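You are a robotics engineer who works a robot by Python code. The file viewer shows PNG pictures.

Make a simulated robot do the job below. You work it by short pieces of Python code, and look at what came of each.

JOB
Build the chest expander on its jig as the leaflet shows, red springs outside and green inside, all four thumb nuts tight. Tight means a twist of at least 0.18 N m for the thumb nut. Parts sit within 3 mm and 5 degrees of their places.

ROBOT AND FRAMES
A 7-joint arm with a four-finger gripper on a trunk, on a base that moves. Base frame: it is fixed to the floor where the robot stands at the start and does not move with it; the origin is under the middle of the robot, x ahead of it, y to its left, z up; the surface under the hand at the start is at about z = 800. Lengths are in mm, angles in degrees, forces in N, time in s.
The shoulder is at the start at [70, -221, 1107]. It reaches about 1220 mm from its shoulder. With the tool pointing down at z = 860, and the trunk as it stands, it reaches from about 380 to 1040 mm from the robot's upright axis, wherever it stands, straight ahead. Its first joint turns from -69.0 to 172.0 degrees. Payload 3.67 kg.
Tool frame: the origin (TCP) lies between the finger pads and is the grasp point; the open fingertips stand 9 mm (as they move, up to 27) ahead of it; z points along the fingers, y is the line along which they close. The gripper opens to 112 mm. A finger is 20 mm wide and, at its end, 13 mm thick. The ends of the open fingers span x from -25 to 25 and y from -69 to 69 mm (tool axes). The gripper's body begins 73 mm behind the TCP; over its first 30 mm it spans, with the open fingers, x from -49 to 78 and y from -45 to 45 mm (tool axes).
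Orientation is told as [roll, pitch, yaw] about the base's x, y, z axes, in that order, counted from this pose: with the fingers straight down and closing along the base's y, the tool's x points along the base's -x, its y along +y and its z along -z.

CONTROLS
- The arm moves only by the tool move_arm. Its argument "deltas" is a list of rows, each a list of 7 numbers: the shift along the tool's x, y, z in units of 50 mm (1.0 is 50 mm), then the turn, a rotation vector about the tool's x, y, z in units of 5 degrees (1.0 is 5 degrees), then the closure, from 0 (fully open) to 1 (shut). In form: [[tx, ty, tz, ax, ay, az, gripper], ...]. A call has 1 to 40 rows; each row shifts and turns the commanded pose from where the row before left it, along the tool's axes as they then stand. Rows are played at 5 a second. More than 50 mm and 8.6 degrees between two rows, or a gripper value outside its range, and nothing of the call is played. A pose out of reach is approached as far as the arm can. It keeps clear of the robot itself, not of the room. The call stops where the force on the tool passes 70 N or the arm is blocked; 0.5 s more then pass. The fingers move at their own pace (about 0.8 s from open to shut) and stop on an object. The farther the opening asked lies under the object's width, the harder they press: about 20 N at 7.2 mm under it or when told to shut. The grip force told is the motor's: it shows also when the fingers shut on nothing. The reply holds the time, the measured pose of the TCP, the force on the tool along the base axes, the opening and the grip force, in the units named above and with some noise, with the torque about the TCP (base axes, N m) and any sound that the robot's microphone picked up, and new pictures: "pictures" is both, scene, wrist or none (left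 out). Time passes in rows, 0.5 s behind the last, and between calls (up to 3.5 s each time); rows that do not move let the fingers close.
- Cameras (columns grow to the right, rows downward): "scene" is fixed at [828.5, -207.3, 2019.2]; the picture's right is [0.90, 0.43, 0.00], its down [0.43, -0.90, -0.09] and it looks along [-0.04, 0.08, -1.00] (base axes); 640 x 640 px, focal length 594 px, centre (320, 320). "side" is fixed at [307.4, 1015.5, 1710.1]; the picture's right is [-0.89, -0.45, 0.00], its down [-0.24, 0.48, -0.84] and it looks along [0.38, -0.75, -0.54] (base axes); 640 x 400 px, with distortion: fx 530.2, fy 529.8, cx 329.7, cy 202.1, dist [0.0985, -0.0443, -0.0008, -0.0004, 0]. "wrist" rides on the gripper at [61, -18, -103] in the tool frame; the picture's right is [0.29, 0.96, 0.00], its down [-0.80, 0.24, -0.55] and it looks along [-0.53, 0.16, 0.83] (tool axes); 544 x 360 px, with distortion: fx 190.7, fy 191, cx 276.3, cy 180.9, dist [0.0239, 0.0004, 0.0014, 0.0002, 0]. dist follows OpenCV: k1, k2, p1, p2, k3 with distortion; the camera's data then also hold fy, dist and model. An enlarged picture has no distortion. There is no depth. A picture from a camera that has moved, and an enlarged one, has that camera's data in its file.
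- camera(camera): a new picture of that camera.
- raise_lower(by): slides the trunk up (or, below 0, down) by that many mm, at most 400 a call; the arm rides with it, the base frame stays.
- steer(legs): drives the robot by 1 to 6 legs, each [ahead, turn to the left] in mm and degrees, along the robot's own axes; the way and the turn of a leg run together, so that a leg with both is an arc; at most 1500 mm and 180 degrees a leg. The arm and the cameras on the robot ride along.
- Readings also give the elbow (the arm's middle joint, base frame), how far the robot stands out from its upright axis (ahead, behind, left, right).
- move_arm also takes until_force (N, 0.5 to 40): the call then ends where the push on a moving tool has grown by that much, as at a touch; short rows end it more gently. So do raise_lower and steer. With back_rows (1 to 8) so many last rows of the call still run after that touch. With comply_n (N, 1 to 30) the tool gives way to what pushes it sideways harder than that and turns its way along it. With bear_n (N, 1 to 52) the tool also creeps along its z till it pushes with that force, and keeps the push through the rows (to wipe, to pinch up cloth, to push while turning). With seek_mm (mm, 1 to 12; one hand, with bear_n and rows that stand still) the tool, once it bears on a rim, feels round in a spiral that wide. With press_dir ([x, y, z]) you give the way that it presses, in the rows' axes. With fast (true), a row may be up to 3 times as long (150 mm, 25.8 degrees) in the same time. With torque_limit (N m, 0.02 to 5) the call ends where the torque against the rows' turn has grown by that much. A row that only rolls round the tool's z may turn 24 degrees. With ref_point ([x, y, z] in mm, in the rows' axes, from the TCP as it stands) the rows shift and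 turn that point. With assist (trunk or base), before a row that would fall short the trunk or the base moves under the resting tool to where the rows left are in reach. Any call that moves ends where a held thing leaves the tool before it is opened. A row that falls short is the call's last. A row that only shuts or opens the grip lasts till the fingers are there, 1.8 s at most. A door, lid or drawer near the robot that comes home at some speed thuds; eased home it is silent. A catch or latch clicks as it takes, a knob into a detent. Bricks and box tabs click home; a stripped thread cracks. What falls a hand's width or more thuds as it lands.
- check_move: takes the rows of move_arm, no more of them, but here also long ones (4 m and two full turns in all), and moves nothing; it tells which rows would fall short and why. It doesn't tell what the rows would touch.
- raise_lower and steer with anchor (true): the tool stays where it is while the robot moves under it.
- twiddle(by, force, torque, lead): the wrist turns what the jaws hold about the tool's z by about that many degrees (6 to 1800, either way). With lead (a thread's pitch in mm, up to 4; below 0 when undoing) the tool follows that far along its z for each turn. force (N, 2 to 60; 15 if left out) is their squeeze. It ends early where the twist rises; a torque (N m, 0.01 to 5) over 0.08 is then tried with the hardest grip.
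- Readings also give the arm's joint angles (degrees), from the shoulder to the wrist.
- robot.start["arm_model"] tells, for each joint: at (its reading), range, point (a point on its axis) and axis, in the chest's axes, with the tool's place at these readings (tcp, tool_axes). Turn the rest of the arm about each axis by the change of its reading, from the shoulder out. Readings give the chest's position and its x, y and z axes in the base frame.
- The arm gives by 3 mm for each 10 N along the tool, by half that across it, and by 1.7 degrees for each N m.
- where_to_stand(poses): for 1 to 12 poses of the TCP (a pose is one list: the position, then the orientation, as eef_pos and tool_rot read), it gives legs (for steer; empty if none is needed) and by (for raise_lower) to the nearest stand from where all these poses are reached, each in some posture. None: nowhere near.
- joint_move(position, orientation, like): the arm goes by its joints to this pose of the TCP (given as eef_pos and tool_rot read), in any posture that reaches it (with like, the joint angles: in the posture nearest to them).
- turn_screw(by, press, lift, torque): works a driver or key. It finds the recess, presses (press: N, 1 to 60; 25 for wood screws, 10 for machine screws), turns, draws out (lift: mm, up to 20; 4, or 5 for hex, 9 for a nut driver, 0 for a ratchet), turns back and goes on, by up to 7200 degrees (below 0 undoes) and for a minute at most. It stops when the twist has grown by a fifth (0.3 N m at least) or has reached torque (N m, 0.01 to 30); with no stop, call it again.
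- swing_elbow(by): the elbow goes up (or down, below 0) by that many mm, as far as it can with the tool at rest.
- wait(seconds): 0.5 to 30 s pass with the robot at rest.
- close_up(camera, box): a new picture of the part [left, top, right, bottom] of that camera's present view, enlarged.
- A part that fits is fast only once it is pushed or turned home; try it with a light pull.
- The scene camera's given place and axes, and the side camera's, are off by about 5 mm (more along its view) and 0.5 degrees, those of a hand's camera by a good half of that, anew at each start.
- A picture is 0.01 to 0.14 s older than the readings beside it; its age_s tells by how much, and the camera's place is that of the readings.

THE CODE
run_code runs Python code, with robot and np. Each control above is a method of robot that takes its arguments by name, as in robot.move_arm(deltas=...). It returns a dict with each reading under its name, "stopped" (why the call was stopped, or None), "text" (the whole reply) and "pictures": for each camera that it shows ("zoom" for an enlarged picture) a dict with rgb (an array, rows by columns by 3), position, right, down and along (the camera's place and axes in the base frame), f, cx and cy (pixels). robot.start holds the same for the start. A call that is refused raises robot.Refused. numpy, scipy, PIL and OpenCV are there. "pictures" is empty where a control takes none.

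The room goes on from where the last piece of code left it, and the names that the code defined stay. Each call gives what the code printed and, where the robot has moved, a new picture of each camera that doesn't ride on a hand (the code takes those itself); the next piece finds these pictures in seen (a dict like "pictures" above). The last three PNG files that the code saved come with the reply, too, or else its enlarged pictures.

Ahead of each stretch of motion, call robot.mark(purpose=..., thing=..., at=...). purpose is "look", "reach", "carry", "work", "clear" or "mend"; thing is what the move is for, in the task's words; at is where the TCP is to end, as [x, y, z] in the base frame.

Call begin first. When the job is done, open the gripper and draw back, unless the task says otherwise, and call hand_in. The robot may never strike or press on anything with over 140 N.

Request:
begin()

```text
The code runs in /workdir/runs/start0.
t: 0.0
eef_pos: [626.6, -100.9, 1058.0]
tool_rot: [0.0, 0.1, 0.0]
ft_force: [-0.2, -0.3, 0.1]
moment: [0.0, -0.01, -0.01]
finger_gap: 112.1
grasp_force: 0.1
joint angles: [159.9, 3.3, 16.8, 115.6, -12.0, -46.5, 23.2]
elbow: [284.4, -240.5, 1582.7]
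trunk travel left (down, up): [-555.0, 285.0]
robot x, y, heading: [-0.8, 1.7, 0.2]
stands out: [695.0, 280.0, 300.0, 315.0]
chest position: [-0.1, -0.3, 1107.7]
chest axes: [[1.0, 0.0, -0.0001], [0.0, 1.0, 0.0002], [0.0001, -0.0002, 1.0]]
at 0 s; pictures: scene, side
```

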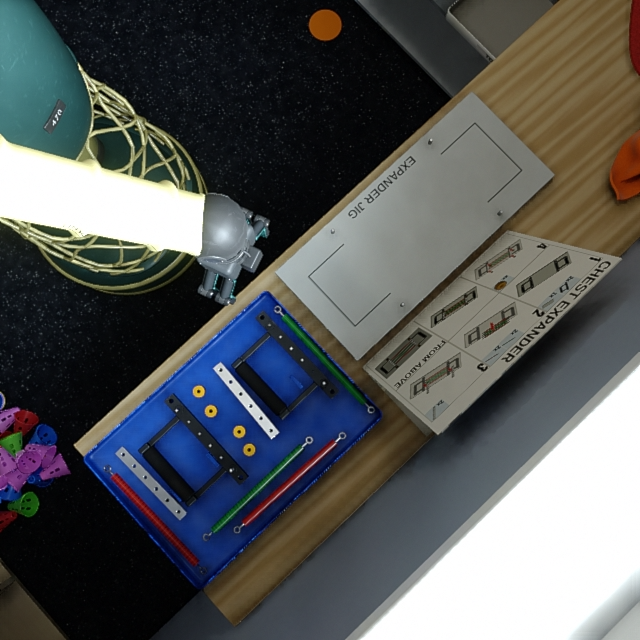

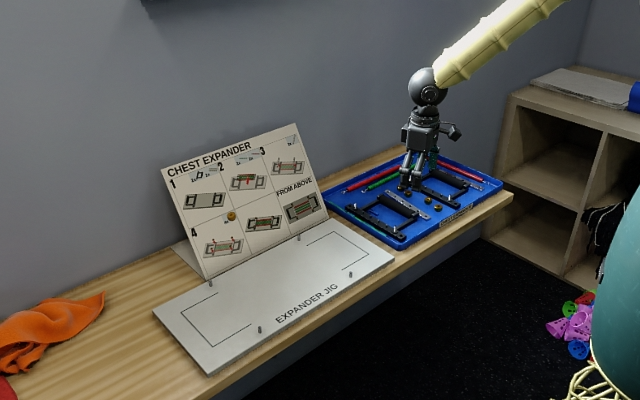

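```python
from PIL import Image
import cv2
def sv(p,name):
    Image.fromarray(p['rgb'] if isinstance(p,dict) else p).save(name)
print(robot.start.keys())
print(robot.start['arm_model'])
r=robot.close_up(camera='side',box=[155,115,335,285]); sv(r['pictures']['zoom'],'a.png')
print(r['text']); print({k:v for k,v in r['pictures']['zoom'].items() if k!='rgb'}, r['pictures']['zoom']['rgb'].shape)
r=robot.close_up(camera='scene',box=[360,200,630,470]); sv(np.ascontiguousarray(r['pictures']['zoom']['rgb'][::-1,::-1]),'b.png')
r=robot.close_up(camera='scene',box=[75,285,385,595]); sv(r['pictures']['zoom'],'c.png')
```

```text
dict_keys(['stopped', 'text', 't', 'eef_pos', 'tool_rot', 'ft_force', 'moment', 'finger_gap', 'grasp_force', 'joint angles', 'elbow', 'trunk travel left (down, up)', 'robot x, y, heading', 'stands out', 'chest position', 'chest axes', 'pictures', 'arm_model'])
{'at': [159.89, 3.3, 16.85, 115.61, -12.04, -46.53, 23.16], 'range': [[-66.0, 170.0], [-23.0, 147.0], [-147.0, 147.0], [2.0, 144.0], [-164.0, 164.0], [-115.0, 115.0], [-172.0, 172.0]], 'point': [[69.8, -135.9, 0.1], [69.8, -221.2, 0.1], [123.4, -230.2, 146.4], [281.4, -240.5, 476.2], [409.5, -193.9, 396.5], [627.3, -100.7, 172.0], [627.3, -100.7, 117.0]], 'axis': [[0.0, -1.0, 0.0002], [0.9391, -0.0001, -0.3438], [0.3432, -0.0574, 0.9375], [-0.2532, 0.9555, 0.1512], [0.6673, 0.2856, -0.6878], [0.3937, -0.9192, 0.0002], [0.0003, -0.0001, -1.0]], 'slides': [False, False, False, False, False, False, False], 'tcp': [627.3, -100.7, -49.5], 'tool_axes': [[-1.0, -0.0004, -0.0003], [-0.0004, 1.0, -0.0001], [0.0003, -0.0001, -1.0]]}
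2.34 times; it has an f, cx and cy of its own
{'position': array([ 307.4, 1015.5, 1710.1]), 'right': array([-0.8949, -0.4462,  0.    ]), 'down': array([-0.2409,  0.4831, -0.8418]), 'along': array([ 0.3756, -0.7533, -0.5399]), 'f': 1239.8, 'cx': 515.9, 'cy': 203.1, 'age_s': 0.043} (397, 640, 3)
at 0 s; pictures: a.png, b.png, c.png
```

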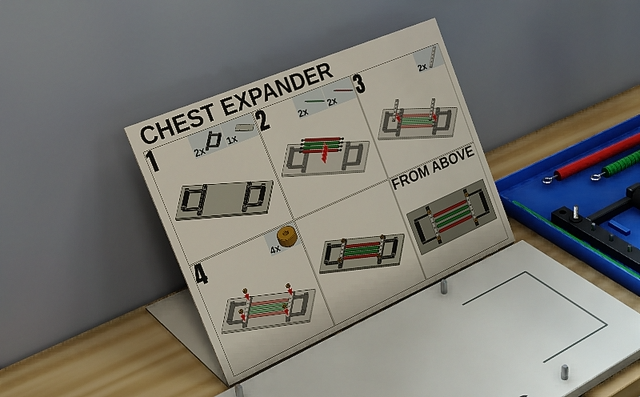

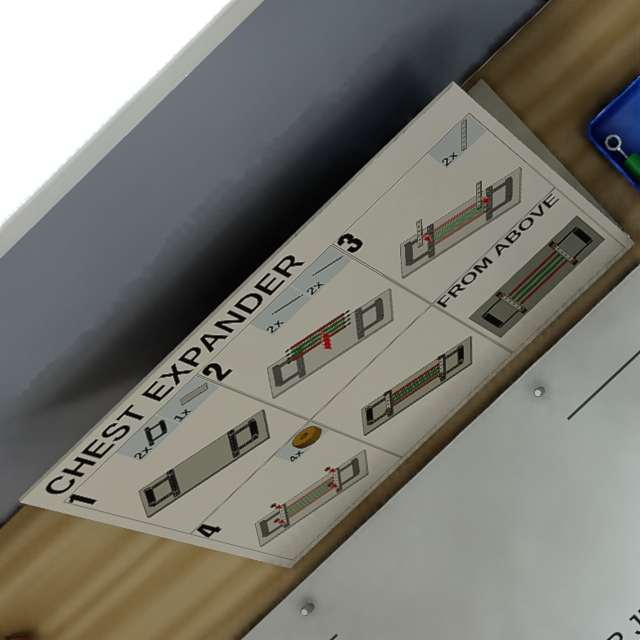

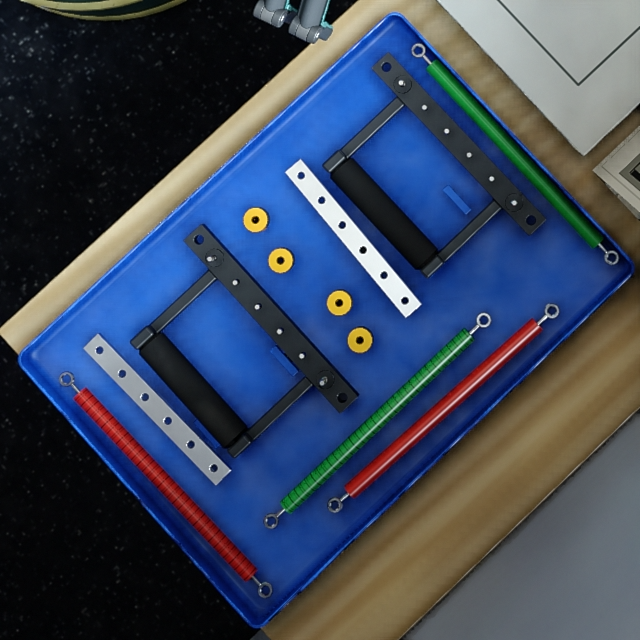

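```python
ims=[]
for b in ([170,160,234,224],[215,145,279,209],[255,130,319,194],[190,205,254,269],[235,195,299,259],[272,175,336,239]):
    r=robot.close_up(camera='side',box=b); im=r['pictures']['zoom']['rgb']; print(im.shape,r['text']); ims.append(im)
sv(np.vstack([np.hstack(ims[0:2]),np.hstack(ims[2:4]),np.hstack(ims[4:6])]),'a.png')
```

```text
(397, 640, 3) 6.22 times; it has an f, cx and cy of its own
(397, 640, 3) 6.21 times; it has an f, cx and cy of its own
(397, 640, 3) 6.21 times; it has an f, cx and cy of its own
(397, 640, 3) 6.21 times; it has an f, cx and cy of its own
(397, 640, 3) 6.20 times; it has an f, cx and cy of its own
(397, 640, 3) 6.20 times; it has an f, cx and cy of its own
at 0 s; pictures: a.png
```

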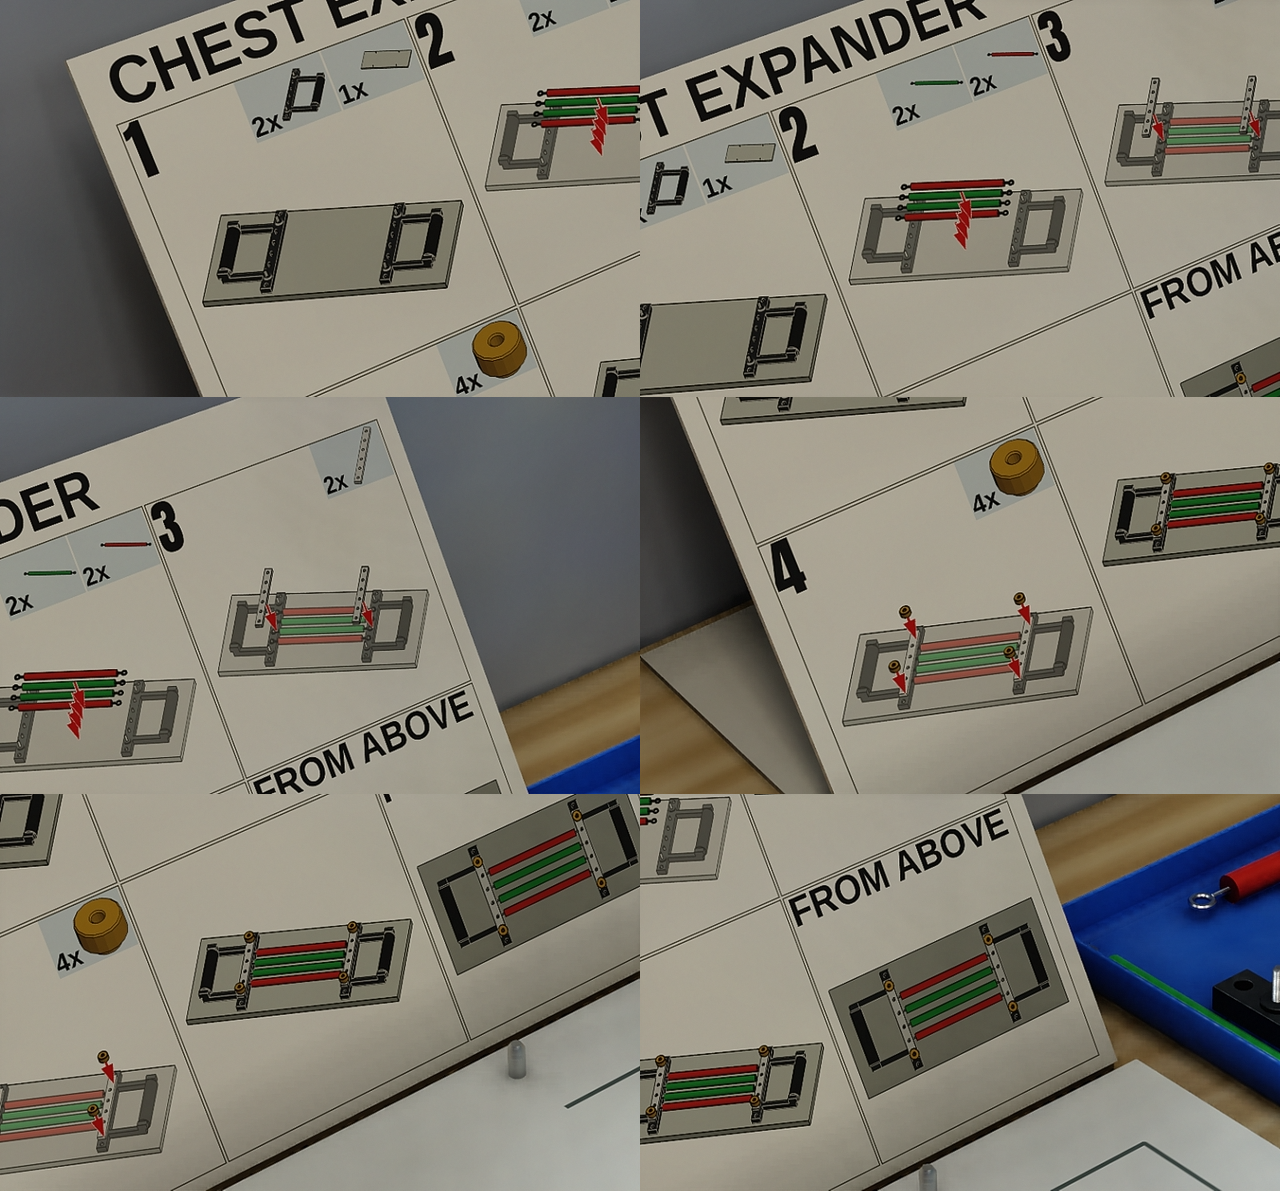

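```python
Z={}
def zoom(cam,b,name):
    r=robot.close_up(camera=cam,box=[int(v) for v in b]); Z[name]=r['pictures']['zoom']; return Z[name]['rgb']
a=zoom('side',[330,180,436,246],'s1'); b=zoom('side',[400,150,506,216],'s2'); c=zoom('side',[330,140,436,206],'s3'); d=zoom('side',[270,220,376,286],'s4')
sv(np.vstack([np.hstack([a,b]),np.hstack([c,d])]),'a.png')
a=zoom('scene',[230,295,340,405],'t1'); b=zoom('scene',[140,390,250,500],'t2'); c=zoom('scene',[180,355,290,465],'t3'); d=zoom('scene',[95,440,205,550],'t4')
sv(np.vstack([np.hstack([a,b]),np.hstack([c,d])]),'b.png')
r=robot.camera(camera='wrist'); W0=r['pictures']['wrist']; sv(W0,'c.png'); print({k:v for k,v in W0.items() if k!='rgb'})
```

```text
{'position': array([ 566.2, -119.5, 1159.9]), 'right': array([-2.879e-01,  9.577e-01,  7.000e-04]), 'down': array([0.7978, 0.2394, 0.5534]), 'along': array([ 0.5298,  0.1598, -0.833 ]), 'f': 190.7, 'cx': 276.3, 'cy': 180.9, 'fy': 191.0, 'dist': array([0.0239, 0.0004, 0.0014, 0.0002, 0.    ]), 'model': 'radial', 'age_s': 0.031}
at 0 s; pictures: a.png, b.png, c.png
```

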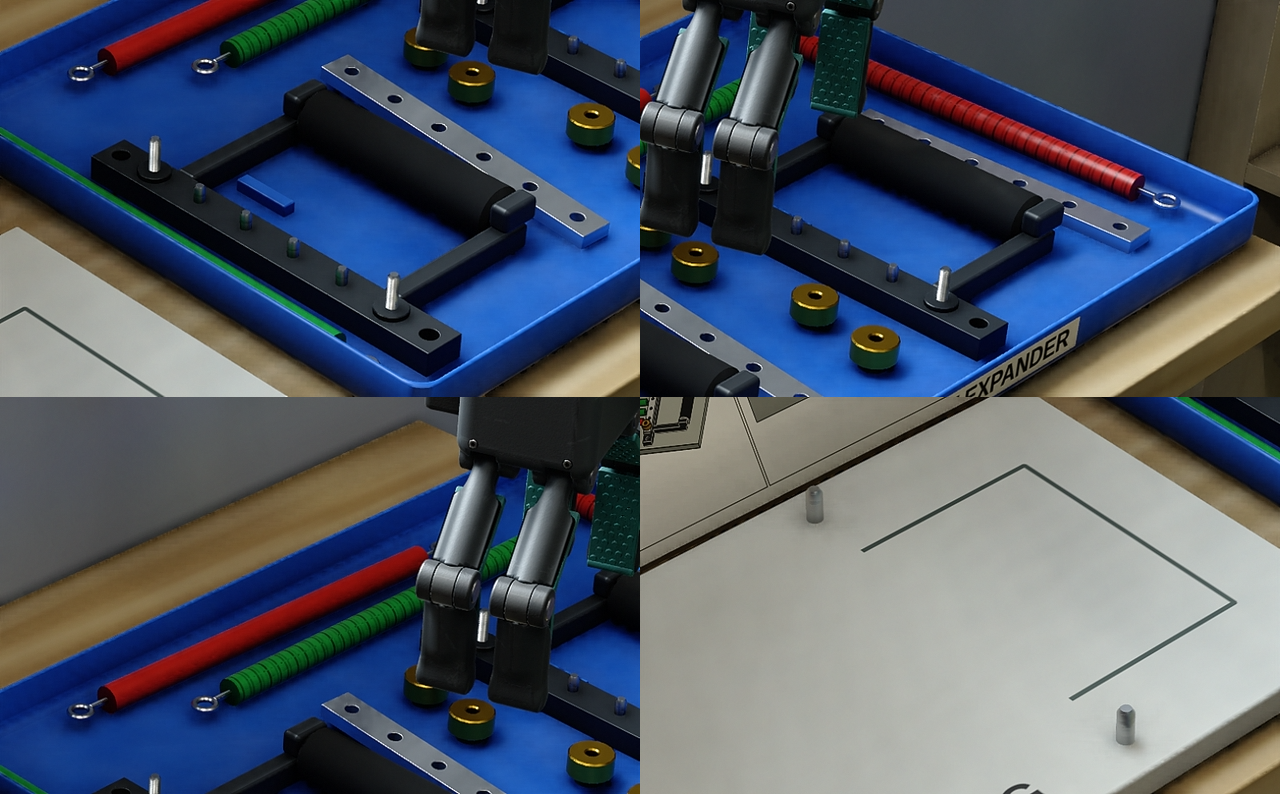

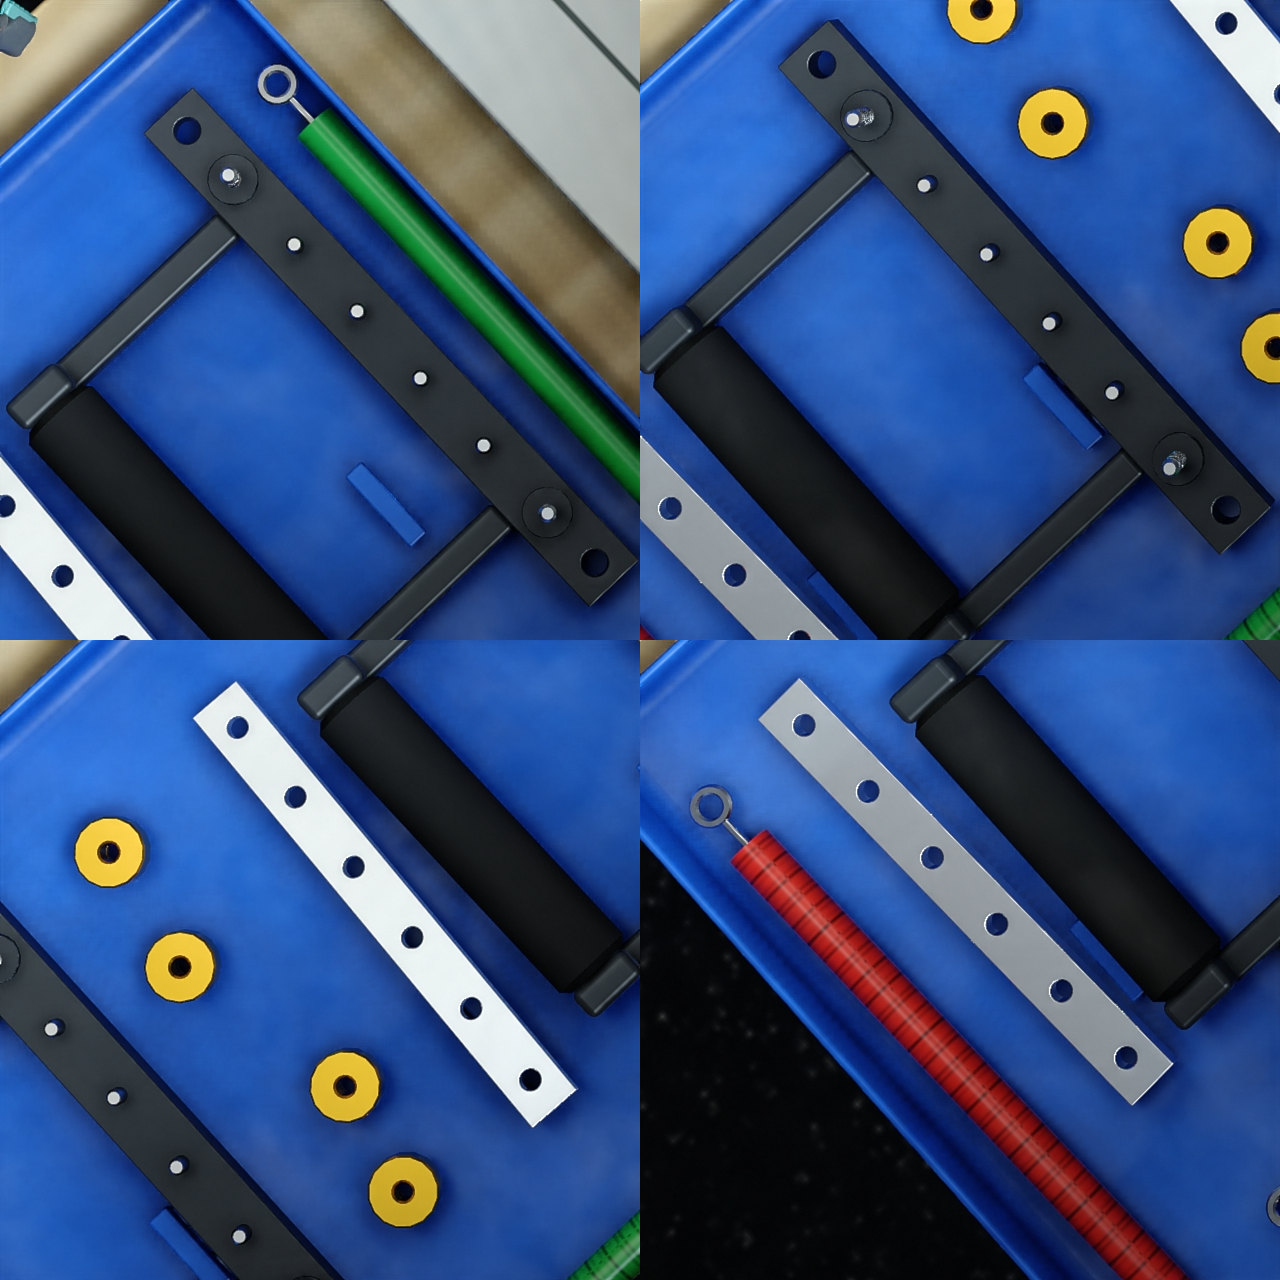

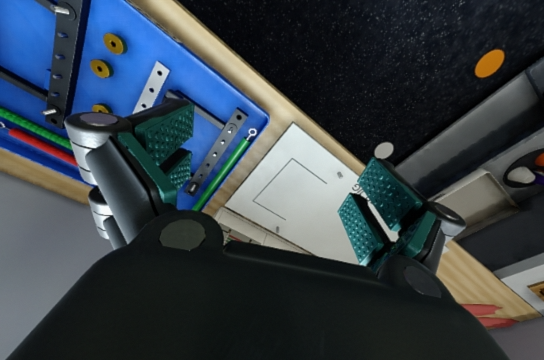

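```python
from scipy.spatial.transform import Rotation as Rot
from scipy.optimize import least_squares
a=zoom('side',[350,95,510,195],'hs'); 
b=zoom('scene',[180,190,300,310],'ht')
sv(np.vstack([a,b]),'a.png')
a=zoom('scene',[250,285,356,391],'g1'); b=zoom('scene',[290,350,396,456],'g2'); c=zoom('scene',[75,435,181,541],'r1'); d=zoom('scene',[150,490,256,596],'r2')
sv(np.vstack([np.hstack([a,b]),np.hstack([c,d])]),'b.png')
a=zoom('wrist',[20,0,180,106],'w1'); b=zoom('wrist',[130,50,290,156],'w2'); c=zoom('wrist',[160,110,320,216],'w3'); d=zoom('wrist',[240,140,400,246],'w4')
print(a.shape)
sv(np.vstack([np.hstack([a,b]),np.hstack([c,d])]),'c.png')
for k in ['hs','ht','w1']: print({kk:v for kk,v in Z[k].items() if kk!='rgb'})
for k in robot.start['pictures']: print(k,{kk:v for kk,v in robot.start['pictures'][k].items() if kk!='rgb'})
```

```text
(358, 544, 3)
{'position': array([ 307.4, 1015.5, 1710.1]), 'right': array([-0.8949, -0.4462,  0.    ]), 'down': array([-0.2409,  0.4831, -0.8418]), 'along': array([ 0.3756, -0.7533, -0.5399]), 'f': 2108.4, 'cx': -75.3, 'cy': 424.4, 'age_s': 0.043}
{'position': array([ 828.5, -207.3, 2019.2]), 'right': array([0.904 , 0.4276, 0.    ]), 'down': array([ 0.426 , -0.9006, -0.0865]), 'along': array([-0.037 ,  0.0782, -0.9963]), 'f': 3170.3, 'cx': 746.7, 'cy': 693.3, 'age_s': 0.023}
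{'position': array([ 566.2, -119.5, 1159.9]), 'right': array([-2.879e-01,  9.577e-01,  7.000e-04]), 'down': array([0.7978, 0.2394, 0.5534]), 'along': array([ 0.5298,  0.1598, -0.833 ]), 'f': 654.2, 'cx': 854.9, 'cy': 606.0, 'age_s': 0.031}
scene {'position': array([ 828.5, -207.3, 2019.2]), 'right': array([0.904 , 0.4276, 0.    ]), 'down': array([ 0.426 , -0.9006, -0.0865]), 'along': array([-0.037 ,  0.0782, -0.9963]), 'f': 594.4, 'cx': 320.0, 'cy': 320.0, 'age_s': 0.023}
wrist {'position': array([ 566.2, -119.5, 1159.9]), 'right': array([-2.879e-01,  9.577e-01,  7.000e-04]), 'down': array([0.7978, 0.2394, 0.5534]), 'along': array([ 0.5298,  0.1598, -0.833 ]), 'f': 190.7, 'cx': 276.3, 'cy': 180.9, 'fy': 191.0, 'dist': array([0.0239, 0.0004, 0.0014, 0.0002, 0.    ]), 'model': 'radial', 'age_s': 0.031}
side {'position': array([ 307.4, 1015.5, 1710.1]), 'right': array([-0.8949, -0.4462,  0.    ]), 'down': array([-0.2409,  0.4831, -0.8418]), 'along': array([ 0.3756, -0.7533, -0.5399]), 'f': 530.2, 'cx': 329.7, 'cy': 202.1, 'fy': 529.8, 'dist': array([ 0.0985, -0.0443, -0.0008, -0.0004,  0.    ]), 'model': 'radial', 'age_s': 0.043}
at 0 s; pictures: a.png, b.png, c.png
```

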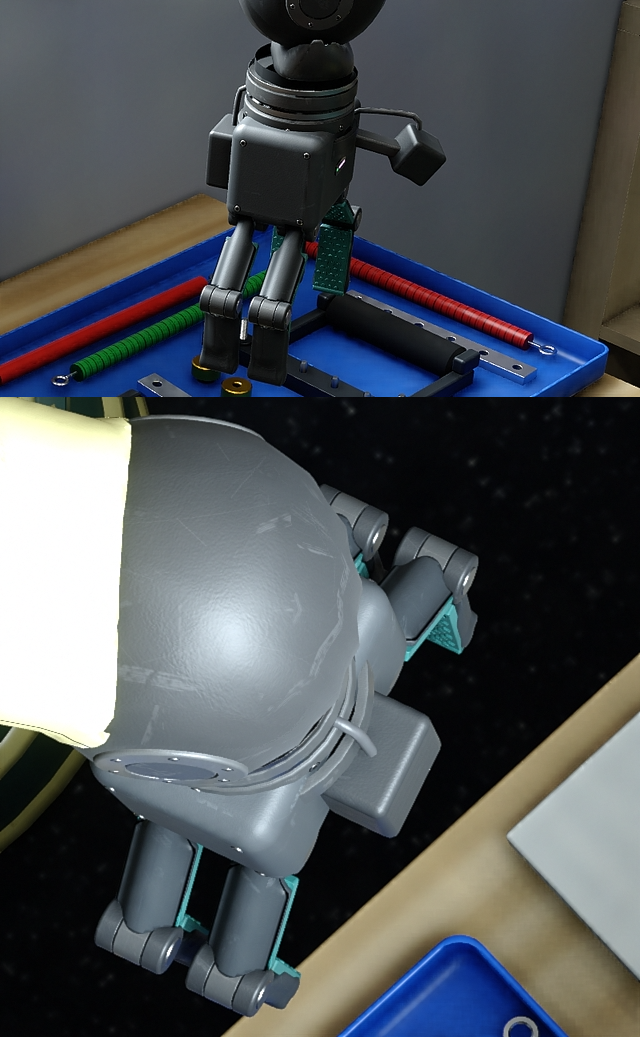

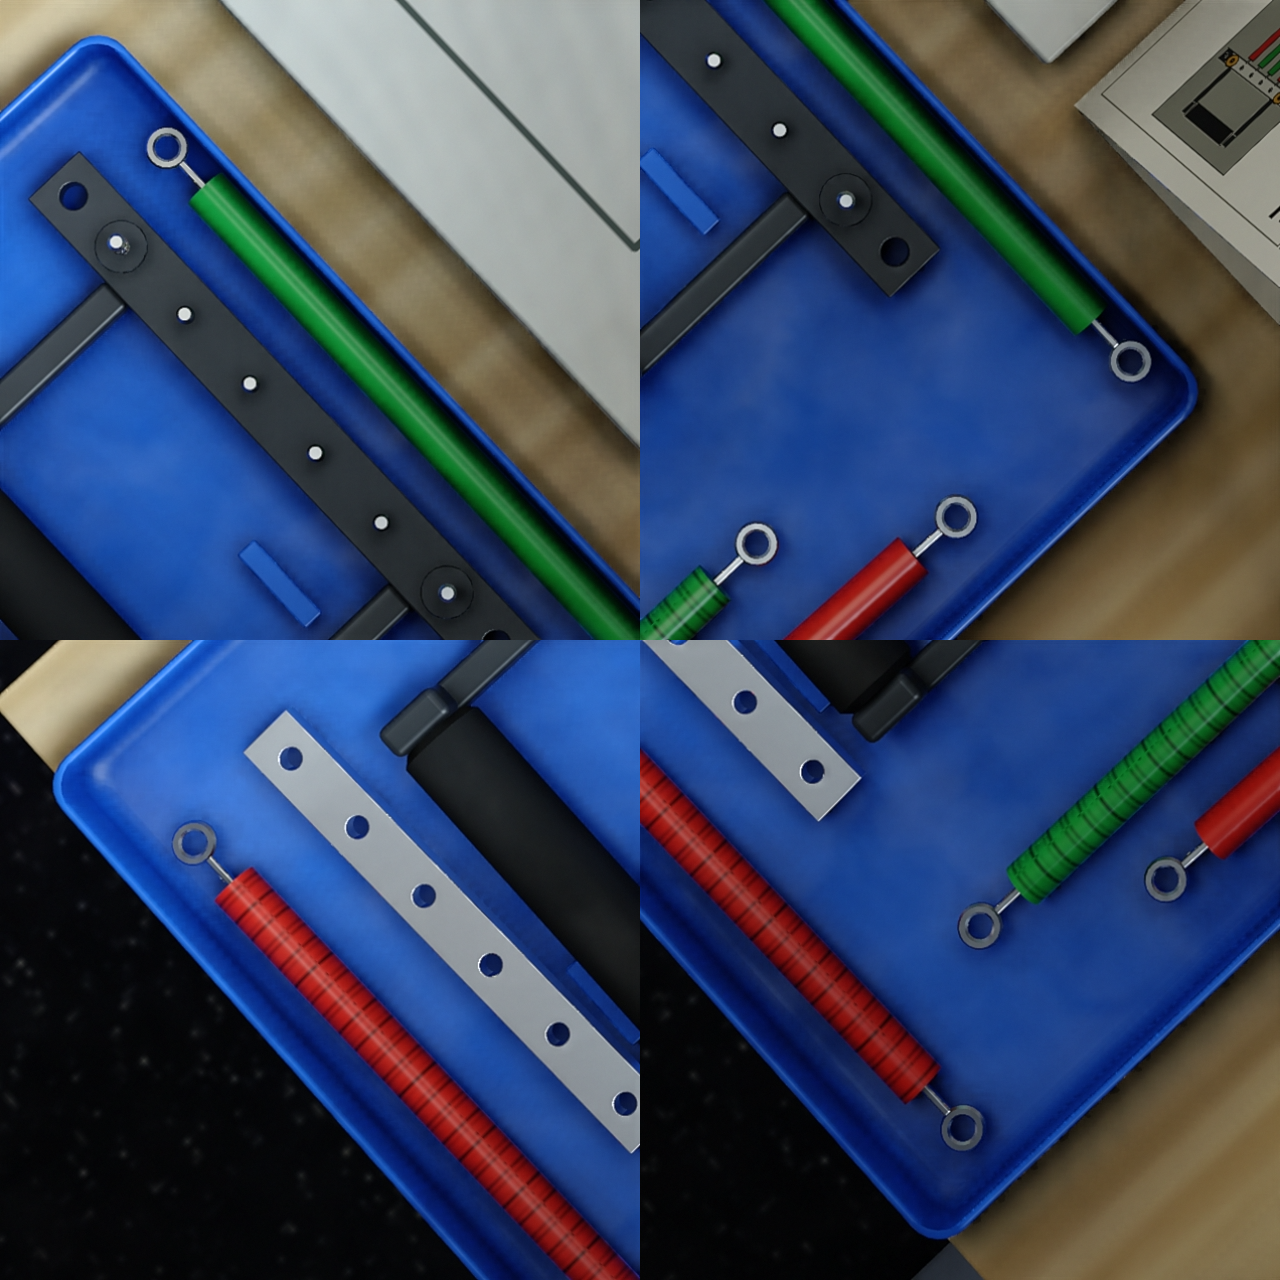

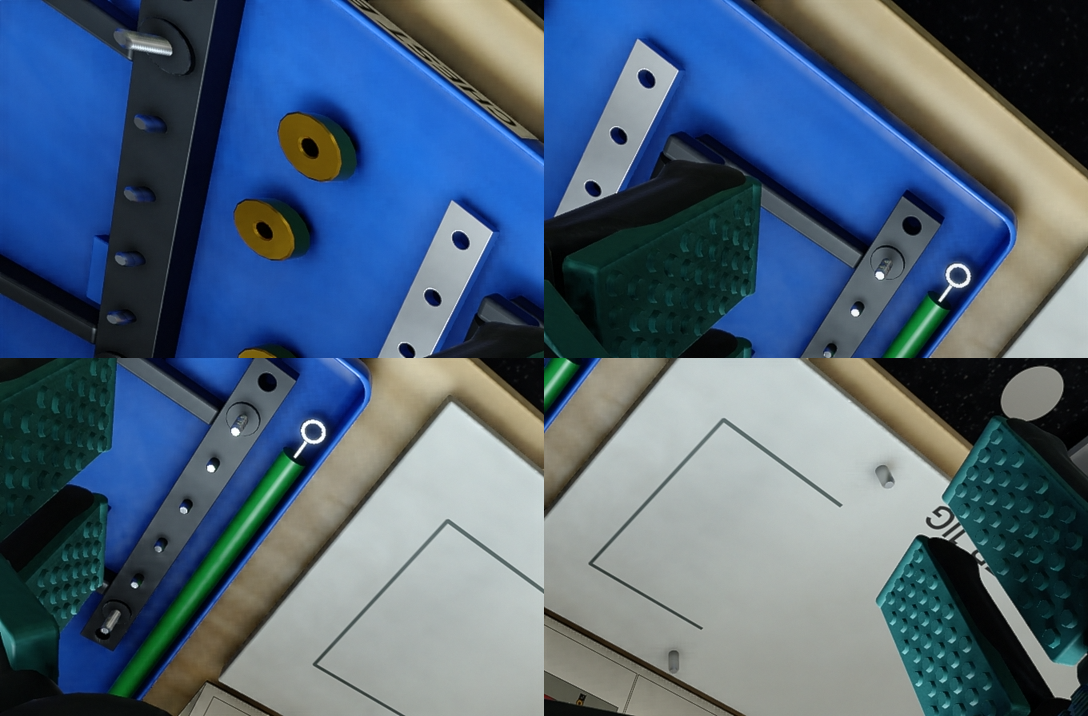

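```python
import time,pickle
np.set_printoptions(precision=2,suppress=True,linewidth=160)
def camR(p):
    M=np.array([p['right'],p['down'],p['along']],float).T
    U,S,Vt=np.linalg.svd(M); return U@Vt
def mosaic(cam,x0,y0,x1,y1):
    w,h={'scene':(106,106),'side':(106,66),'wrist':(90,60)}[cam]
    Wd,Hd={'scene':(640,640),'side':(640,400),'wrist':(544,360)}[cam]
    nx=max(1,int(np.ceil((x1-x0-8)/(w-8)))); ny=max(1,int(np.ceil((y1-y0-8)/(h-8))))
    tiles=[]
    for j in range(ny):
        for i in range(nx):
            l=int(min(max(0,x0+i*(w-8)),Wd-w)); t=int(min(max(0,y0+j*(h-8)),Hd-h))
            tiles.append(robot.close_up(camera=cam,box=[l,t,l+w,t+h])['pictures']['zoom'])
    F=float(np.median([t['f'] for t in tiles]))
    us=[];vs=[]
    for t in tiles:
        H_,W_=t['rgb'].shape[:2]
        us+=[(0-t['cx'])/t['f']*F,(W_-t['cx'])/t['f']*F]; vs+=[(0-t['cy'])/t['f']*F,(H_-t['cy'])/t['f']*F]
    cx=-np.floor(min(us)); cy=-np.floor(min(vs)); WW=int(max(us)+cx)+1; HH=int(max(vs)+cy)+1
    acc=np.zeros((HH,WW,3),np.float32); wt=np.zeros((HH,WW),np.float32)
    for t in tiles:
        s=F/t['f']; H_,W_=t['rgb'].shape[:2]
        M=np.array([[s,0,(0.5-t['cx'])*s+cx-0.5],[0,s,(0.5-t['cy'])*s+cy-0.5]])
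        wy=np.minimum(np.arange(H_),np.arange(H_)[::-1]); wx=np.minimum(np.arange(W_),np.arange(W_)[::-1])
        ww=np.clip(np.minimum(wy[:,None],wx[None,:])-2,0,25).astype(np.float32)
        w2=cv2.warpAffine(ww,M,(WW,HH)); im=cv2.warpAffine(t['rgb'],M,(WW,HH),flags=cv2.INTER_CUBIC).astype(np.float32)
        acc+=im*w2[...,None]; wt+=w2
    rgb=(acc/np.maximum(wt,1e-6)[...,None]).clip(0,255).astype(np.uint8)
    out=dict(rgb=rgb,f=F,cx=cx,cy=cy,cam=cam)
    for k in ['position','right','down','along']: out[k]=np.mean([t[k] for t in tiles],0)
    out['sd']=np.std([t['position'] for t in tiles],0)
    return out
t0=time.time()
MS=mosaic('scene',70,85,565,595); print(time.time()-t0)
MD=mosaic('side',145,85,515,380); print(time.time()-t0)
MW=mosaic('wrist',0,0,470,275); print(time.time()-t0, MW['sd'])
print(MS['rgb'].shape,MD['rgb'].shape,MW['rgb'].shape)
sv(cv2.resize(MW['rgb'],None,fx=.5,fy=.5,interpolation=cv2.INTER_AREA),'a.png')
sv(cv2.resize(MD['rgb'],None,fx=.5,fy=.5,interpolation=cv2.INTER_AREA),'b.png')
```

```text
31.51385235786438
45.940991163253784
69.03789448738098 [0. 0. 0.]
(3352, 3008, 3) (1787, 2396, 3) (1902, 2941, 3)
at 0 s; pictures: a.png, b.png
```

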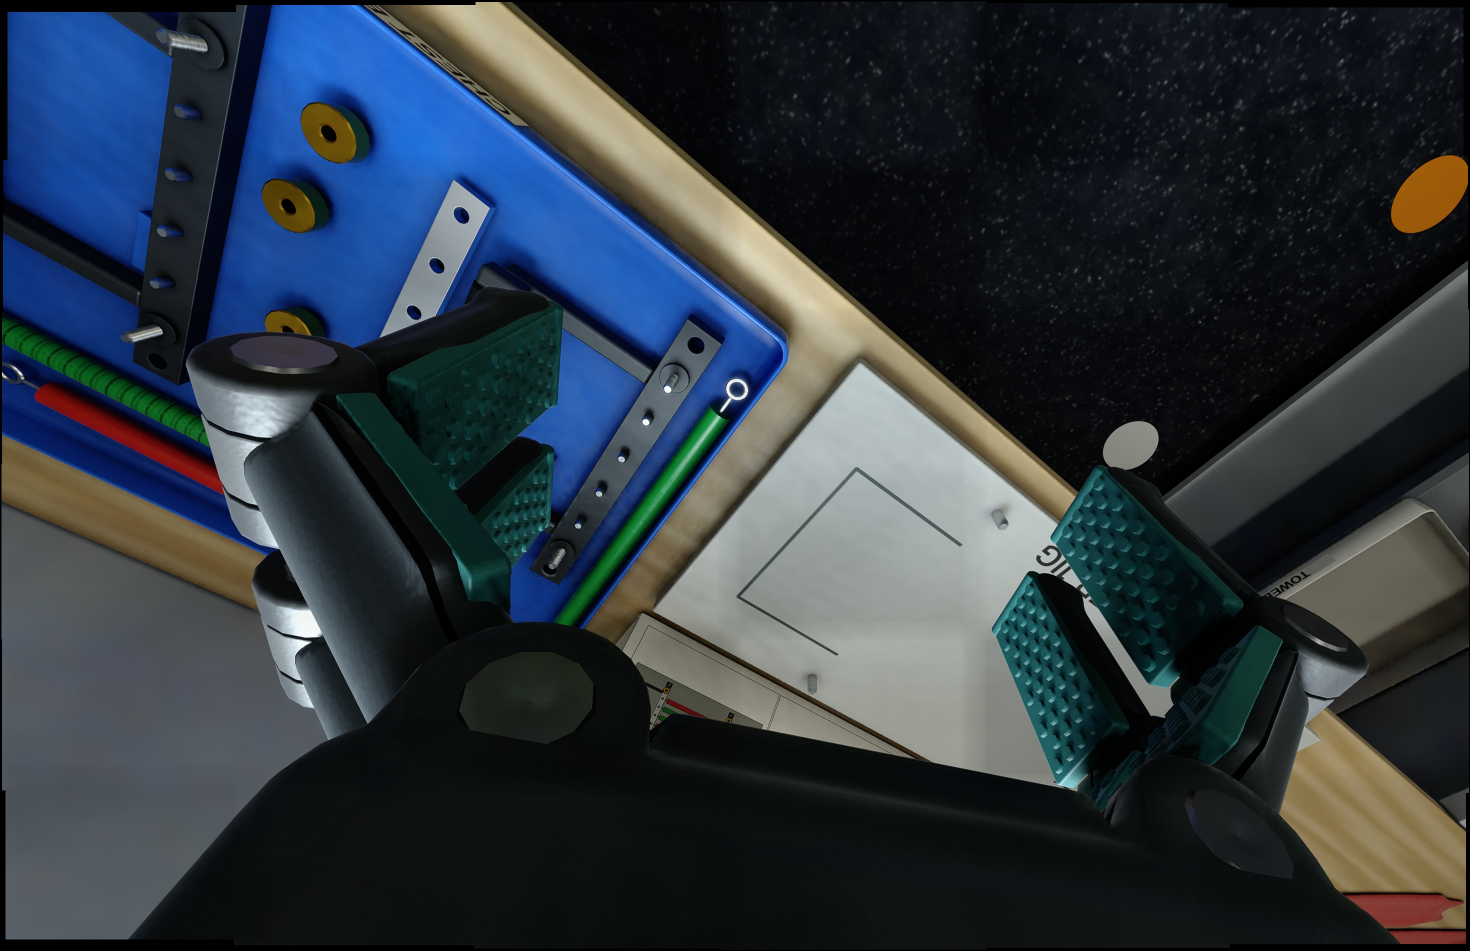

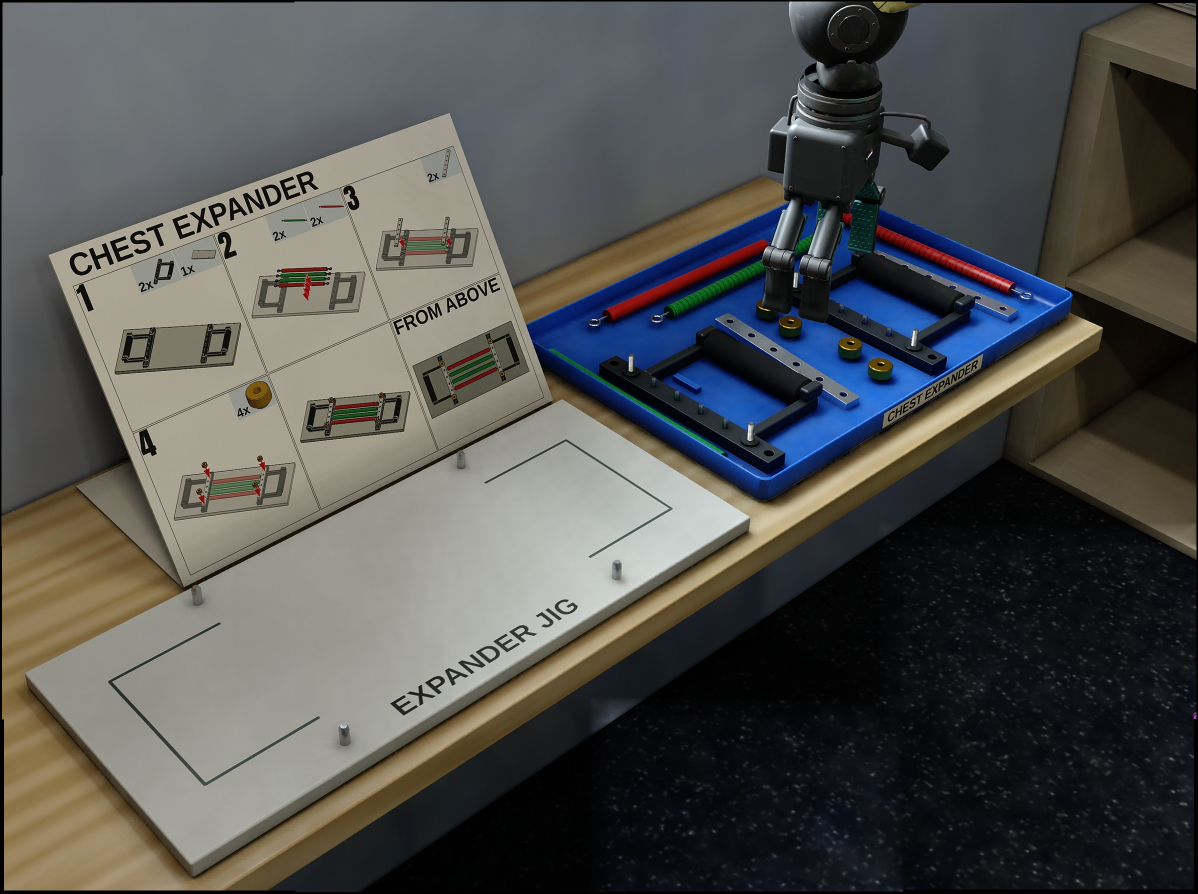

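```python
R0=np.diag([-1.,1,-1])
def rpy2R(rpy): return Rot.from_euler('xyz',rpy,degrees=True).as_matrix()@R0
def R2rpy(R): return Rot.from_matrix(R@R0).as_euler('xyz',degrees=True)
CAL={'scene':np.zeros(6),'side':np.zeros(6),'wrist':np.zeros(6)}
def pose(p,cal=None):
    c=(cal or CAL)[p['cam']]
    if '_R' not in p: p['_R']=camR(p)
    R=p['_R']; return np.array(p['position'])+R@c[:3], R@Rot.from_rotvec(np.radians(c[3:])).as_matrix()
def proj(p,X,cal=None):
    o,R=pose(p,cal); q=(np.asarray(X,float)-o)@R
    return np.stack([q[...,0]/q[...,2]*p['f']+p['cx'],q[...,1]/q[...,2]*p['f']+p['cy']],-1)
def ray(p,uv):
    o,R=pose(p); d=R@np.array([(uv[0]-p['cx'])/p['f'],(uv[1]-p['cy'])/p['f'],1]); return o,d/np.linalg.norm(d)
def onz(p,uv,z):
    o,d=ray(p,uv); return o+d*(z-o[2])/d[2]
def tri(obs):
    A=np.zeros((3,3));b=np.zeros(3);rs=[ray(p,uv) for p,uv in obs]
    for o,d in rs: M=np.eye(3)-np.outer(d,d);A+=M;b+=M@o
    X=np.linalg.solve(A,b); return X,[round(float(np.linalg.norm(np.cross(X-o,d))),2) for o,d in rs]
def conv(p,uv,q): return np.array([(uv[0]-p['cx'])/p['f']*q['f']+q['cx'],(uv[1]-p['cy'])/p['f']*q['f']+q['cy']])
S=lambda n,u,v:(MS,conv(Z[n],(u%640,v%640),MS)); D=lambda u,v:(MD,np.array([2*u,2*v],float)); Wr=lambda u,v:(MW,np.array([2*u,2*v],float))
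OB={'Ah0':[S('t1',187,130),D(770,453),Wr(696,345)],'Ah1':[S('t1',595,563),D(614,360)],
'Bh0':[S('t2',821,65),D(931,356)],'Bh1':[S('t2',1226,510),Wr(156,360)],
'n0':[S('t3',109,852),D(881,362),Wr(329,133)],'n1':[S('t3',180,966),D(850,342),Wr(289,206)],'n2':[S('t3',345,1086),D(791,320)],
'S1_0':[S('t3',237,727),D(843,394),Wr(461,215)],'S1_5':[S('t3',530,1079),D(729,321)],'S2_0':[S('t4',803,725),D(1005,309)],
'R1e0':[S('t4',711,806),D(1026,295)],'G1e0':[S('g1',166,147),Wr(737,389)],'G2e0':[S('g2',756,543),D(657,318)],'R2e0':[S('g2',956,517),D(594,322)]}
for k,o in OB.items(): print(k,*tri(o))
def crop(p,uv,h=40,s=4):
    M=np.array([[s,0,-(uv[0]-h)*s+0.5*s-0.5],[0,s,-(uv[1]-h)*s+0.5*s-0.5]],float)
    return cv2.warpAffine(p['rgb'],M,(2*h*s,2*h*s),flags=cv2.INTER_CUBIC)
c=conv(robot.start['pictures']['scene'],(415,225),MS); print(c)
x0,y0=int(c[0]-870),int(c[1]-820); print(x0,y0)
sv(cv2.resize(MS['rgb'][y0:y0+1680,x0:x0+1740],None,fx=.5,fy=.5,interpolation=cv2.INTER_AREA),'a.png')
```

```text
Ah0 [ 671.83 -157.73  819.85] [3.88, 5.4, 2.78]
Ah1 [ 865.25 -234.15  823.69] [2.77, 2.77]
Bh0 [ 580.27 -389.51  820.06] [4.22, 4.22]
Bh1 [ 776.28 -464.31  813.9 ] [0.66, 0.66]
n0 [ 622.57 -345.99  823.73] [3.79, 6.65, 4.4]
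n1 [ 662.12 -370.49  822.9 ] [3.34, 5.92, 4.08]
n2 [ 730.38 -384.65  825.34] [4.43, 4.43]
S1_0 [ 642.57 -289.52  814.29] [3.26, 5.5, 3.29]
S1_5 [ 787.58 -355.16  824.85] [3.16, 3.16]
S2_0 [ 537.41 -527.23  812.87] [6.13, 6.13]
R1e0 [ 522.54 -564.24  814.87] [5.35, 5.35]
G1e0 [ 695.78 -128.31  808.63] [1.42, 1.42]
G2e0 [ 864.03 -340.68  815.8 ] [3.38, 3.38]
R2e0 [ 920.88 -304.53  815.17] [2.73, 2.73]
[2083.61  845.39]
1213 25
at 0 s; pictures: a.png
```

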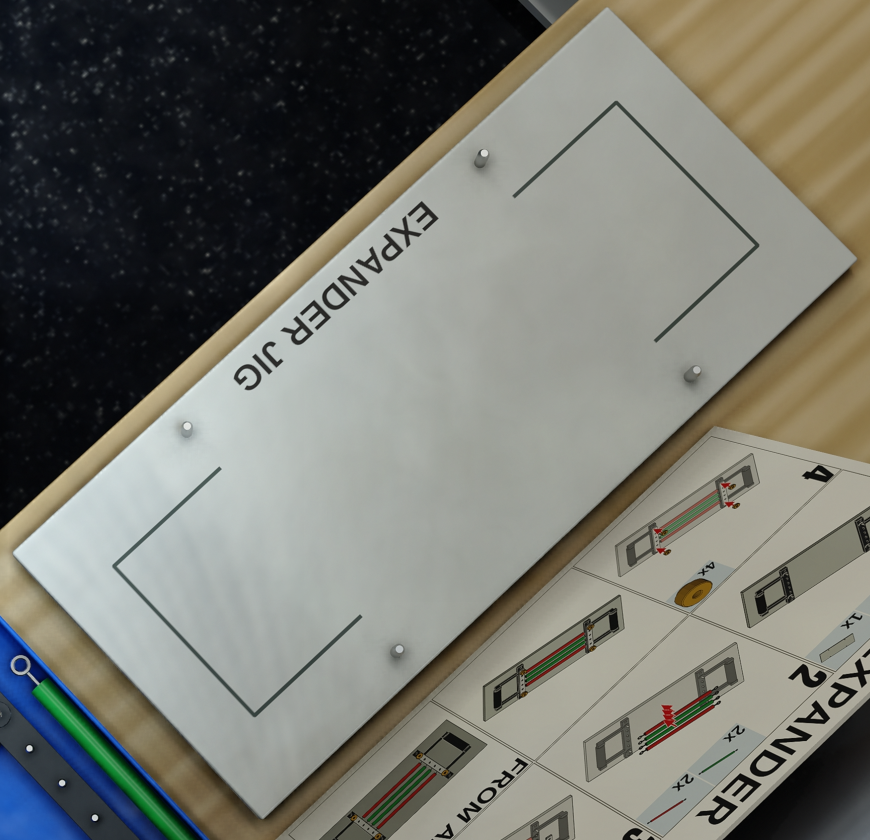

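```python
from scipy.ndimage import map_coordinates,gaussian_filter
from scipy.optimize import minimize
def ortho(p,C,half,res=0.1,ang=0,halfy=None):
    # picture: right = direction ang, up = ang+90 (seen from above)
    hy=halfy or half
    nx=int(round(2*half/res)); ny=int(round(2*hy/res)); a=np.radians(ang)
    e1=np.array([np.cos(a),np.sin(a),0]); e2=np.array([-np.sin(a),np.cos(a),0])
    u=(np.arange(nx)+.5)*res-half; v=hy-(np.arange(ny)+.5)*res
    X=np.asarray(C,float)+u[None,:,None]*e1+v[:,None,None]*e2
    uv=(proj(p,X)-0.5).astype(np.float32)
    return cv2.remap(p['rgb'],uv[...,0],uv[...,1],cv2.INTER_CUBIC)
SHEET=[]
def circ(p,C,r,search=1.5,dr=0.12,name='',arc=None,r2=None):
    res=0.08; half=max(r,r2 or 0)*1.25+search+1; half=round(half/res)*res
    im=ortho(p,C,half,res); g=np.sqrt(im.astype(float)+8)
    gx=gaussian_filter(g,(2,2,0),order=(0,1,0)); gy=gaussian_filter(g,(2,2,0),order=(1,0,0))
    th=np.linspace(0,2*np.pi,90,endpoint=False) if arc is None else np.radians(np.linspace(arc[0],arc[1],90))
    c0=half/res-.5
    def sc1(x,rr):
        u=c0+(x[0]+rr*np.cos(th))/res; v=c0-(x[1]+rr*np.sin(th))/res
        e=np.stack([map_coordinates(gx[...,k],[v,u],order=1)*np.cos(th)-map_coordinates(gy[...,k],[v,u],order=1)*np.sin(th) for k in range(3)],-1)
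        return -np.mean(np.linalg.norm(e,axis=1)**0.6)
    def sc(x): return sc1(x,x[2])+(sc1(x,x[2]*r2/r) if r2 else 0)+10*max(0,abs(x[2]/r-1)-dr)
    gr=np.arange(-search,search+.01,0.25)
    best=min(([a,b,rr] for a in gr for b in gr for rr in (r*(1-dr*.6),r,r*(1+dr*.6))),key=sc)
    o=minimize(sc,best,method='Nelder-Mead',options=dict(xatol=.005,fatol=1e-6,initial_simplex=np.array(best)+np.vstack([np.zeros(3),np.eye(3)*.15]))).x
    X=np.asarray(C,float)+[o[0],o[1],0]
    v=cv2.resize(im,(160,160),interpolation=cv2.INTER_AREA); v=(255*(v/255.)**0.7).astype(np.uint8); s=160/(2*half)
    for t in th[::5]:
        for rr in ([o[2]]+([o[2]*r2/r] if r2 else [])):
            cv2.circle(v,(int((half+o[0]+rr*np.cos(t))*s),int((half-o[1]-rr*np.sin(t))*s)),1,(255,0,0),-1)
    cv2.putText(v,f"{name} {p['cam'][:2]} {o[2]:.2f}",(2,12),0,.42,(255,255,0),1); SHEET.append(v)
    return proj(p,X),X,o[2]
def sheet(name,n=8):
    L=SHEET+[np.zeros_like(SHEET[0])]*((-len(SHEET))%n)
    sv(np.vstack([np.hstack(L[i:i+n]) for i in range(0,len(L),n)]),name); SHEET.clear()
def fitline(p,a,b,w=8,dark=True):
    a=np.array(a,float);b=np.array(b,float);d=(b-a)/np.linalg.norm(b-a);n=np.array([-d[1],d[0]]);g=p['rgb'].mean(2) if '_g' not in p else p['_g']; p['_g']=g
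    pts=[];s=np.arange(-w,w+.01,.25)
    for t in np.linspace(.08,.92,40):
        c=a+(b-a)*t; q=c+s[:,None]*n-.5; v=map_coordinates(g,[q[:,1],q[:,0]],order=1); wv=np.clip((v.max()+v.min())/2-v,0,None)
        pts.append(c+n*(s*wv).sum()/wv.sum())
    pts=np.array(pts);m=pts.mean(0);d=np.linalg.svd(pts-m)[2][0];return m,d
def isect(l1,l2):
    t=np.linalg.solve(np.array([l1[1],-l2[1]]).T,l2[0]-l1[0]);return l1[0]+l1[1]*t[0]
J=lambda u,v:np.array([x0+2*u,y0+2*v],float)
def Ucorn(p,pts):
    L=[fitline(p,pts[i],pts[i+1]) for i in range(3)]; return isect(L[0],L[1]),isect(L[1],L[2])
O={}
def add(k,p,uv): O.setdefault(k,[]).append((p,np.array(uv,float)))
for p,pts in [(MS,[J(221,468),J(114,567),J(255,715),J(361,616)]),(MD,2*np.array([(590,557),(672,509),(566,440),(485,483)])),(MW,2*np.array([(962,545),(857,468),(738,596),(838,655)]))]:
    a,b=Ucorn(p,pts); add('UR0',p,a); add('UR1',p,b)
for p,pts in [(MS,[J(514,197),J(617,102),J(758,245),J(655,341)]),(MD,2*np.array([(319,717),(205,784),(109,681),(220,623)]))]:
    a,b=Ucorn(p,pts); add('UL0',p,a); add('UL1',p,b)
for k,o in OB.items():
    for p,uv in o:
        if k[1]=='h': z,r,r2=819,4.9,None
        elif k[0]=='n': z,r,r2=817,3.7,11.5
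        elif k[0]=='S': z,r,r2=810,4,None
        else: z,r,r2=811,4.3,7
        if k[0]=='n': r2=None
        q,X,rr=circ(p,onz(p,uv,z),r,name=k,r2=r2); add(k,p,q)
sheet('a.png')
```

```text
at 0 s; pictures: a.png
```

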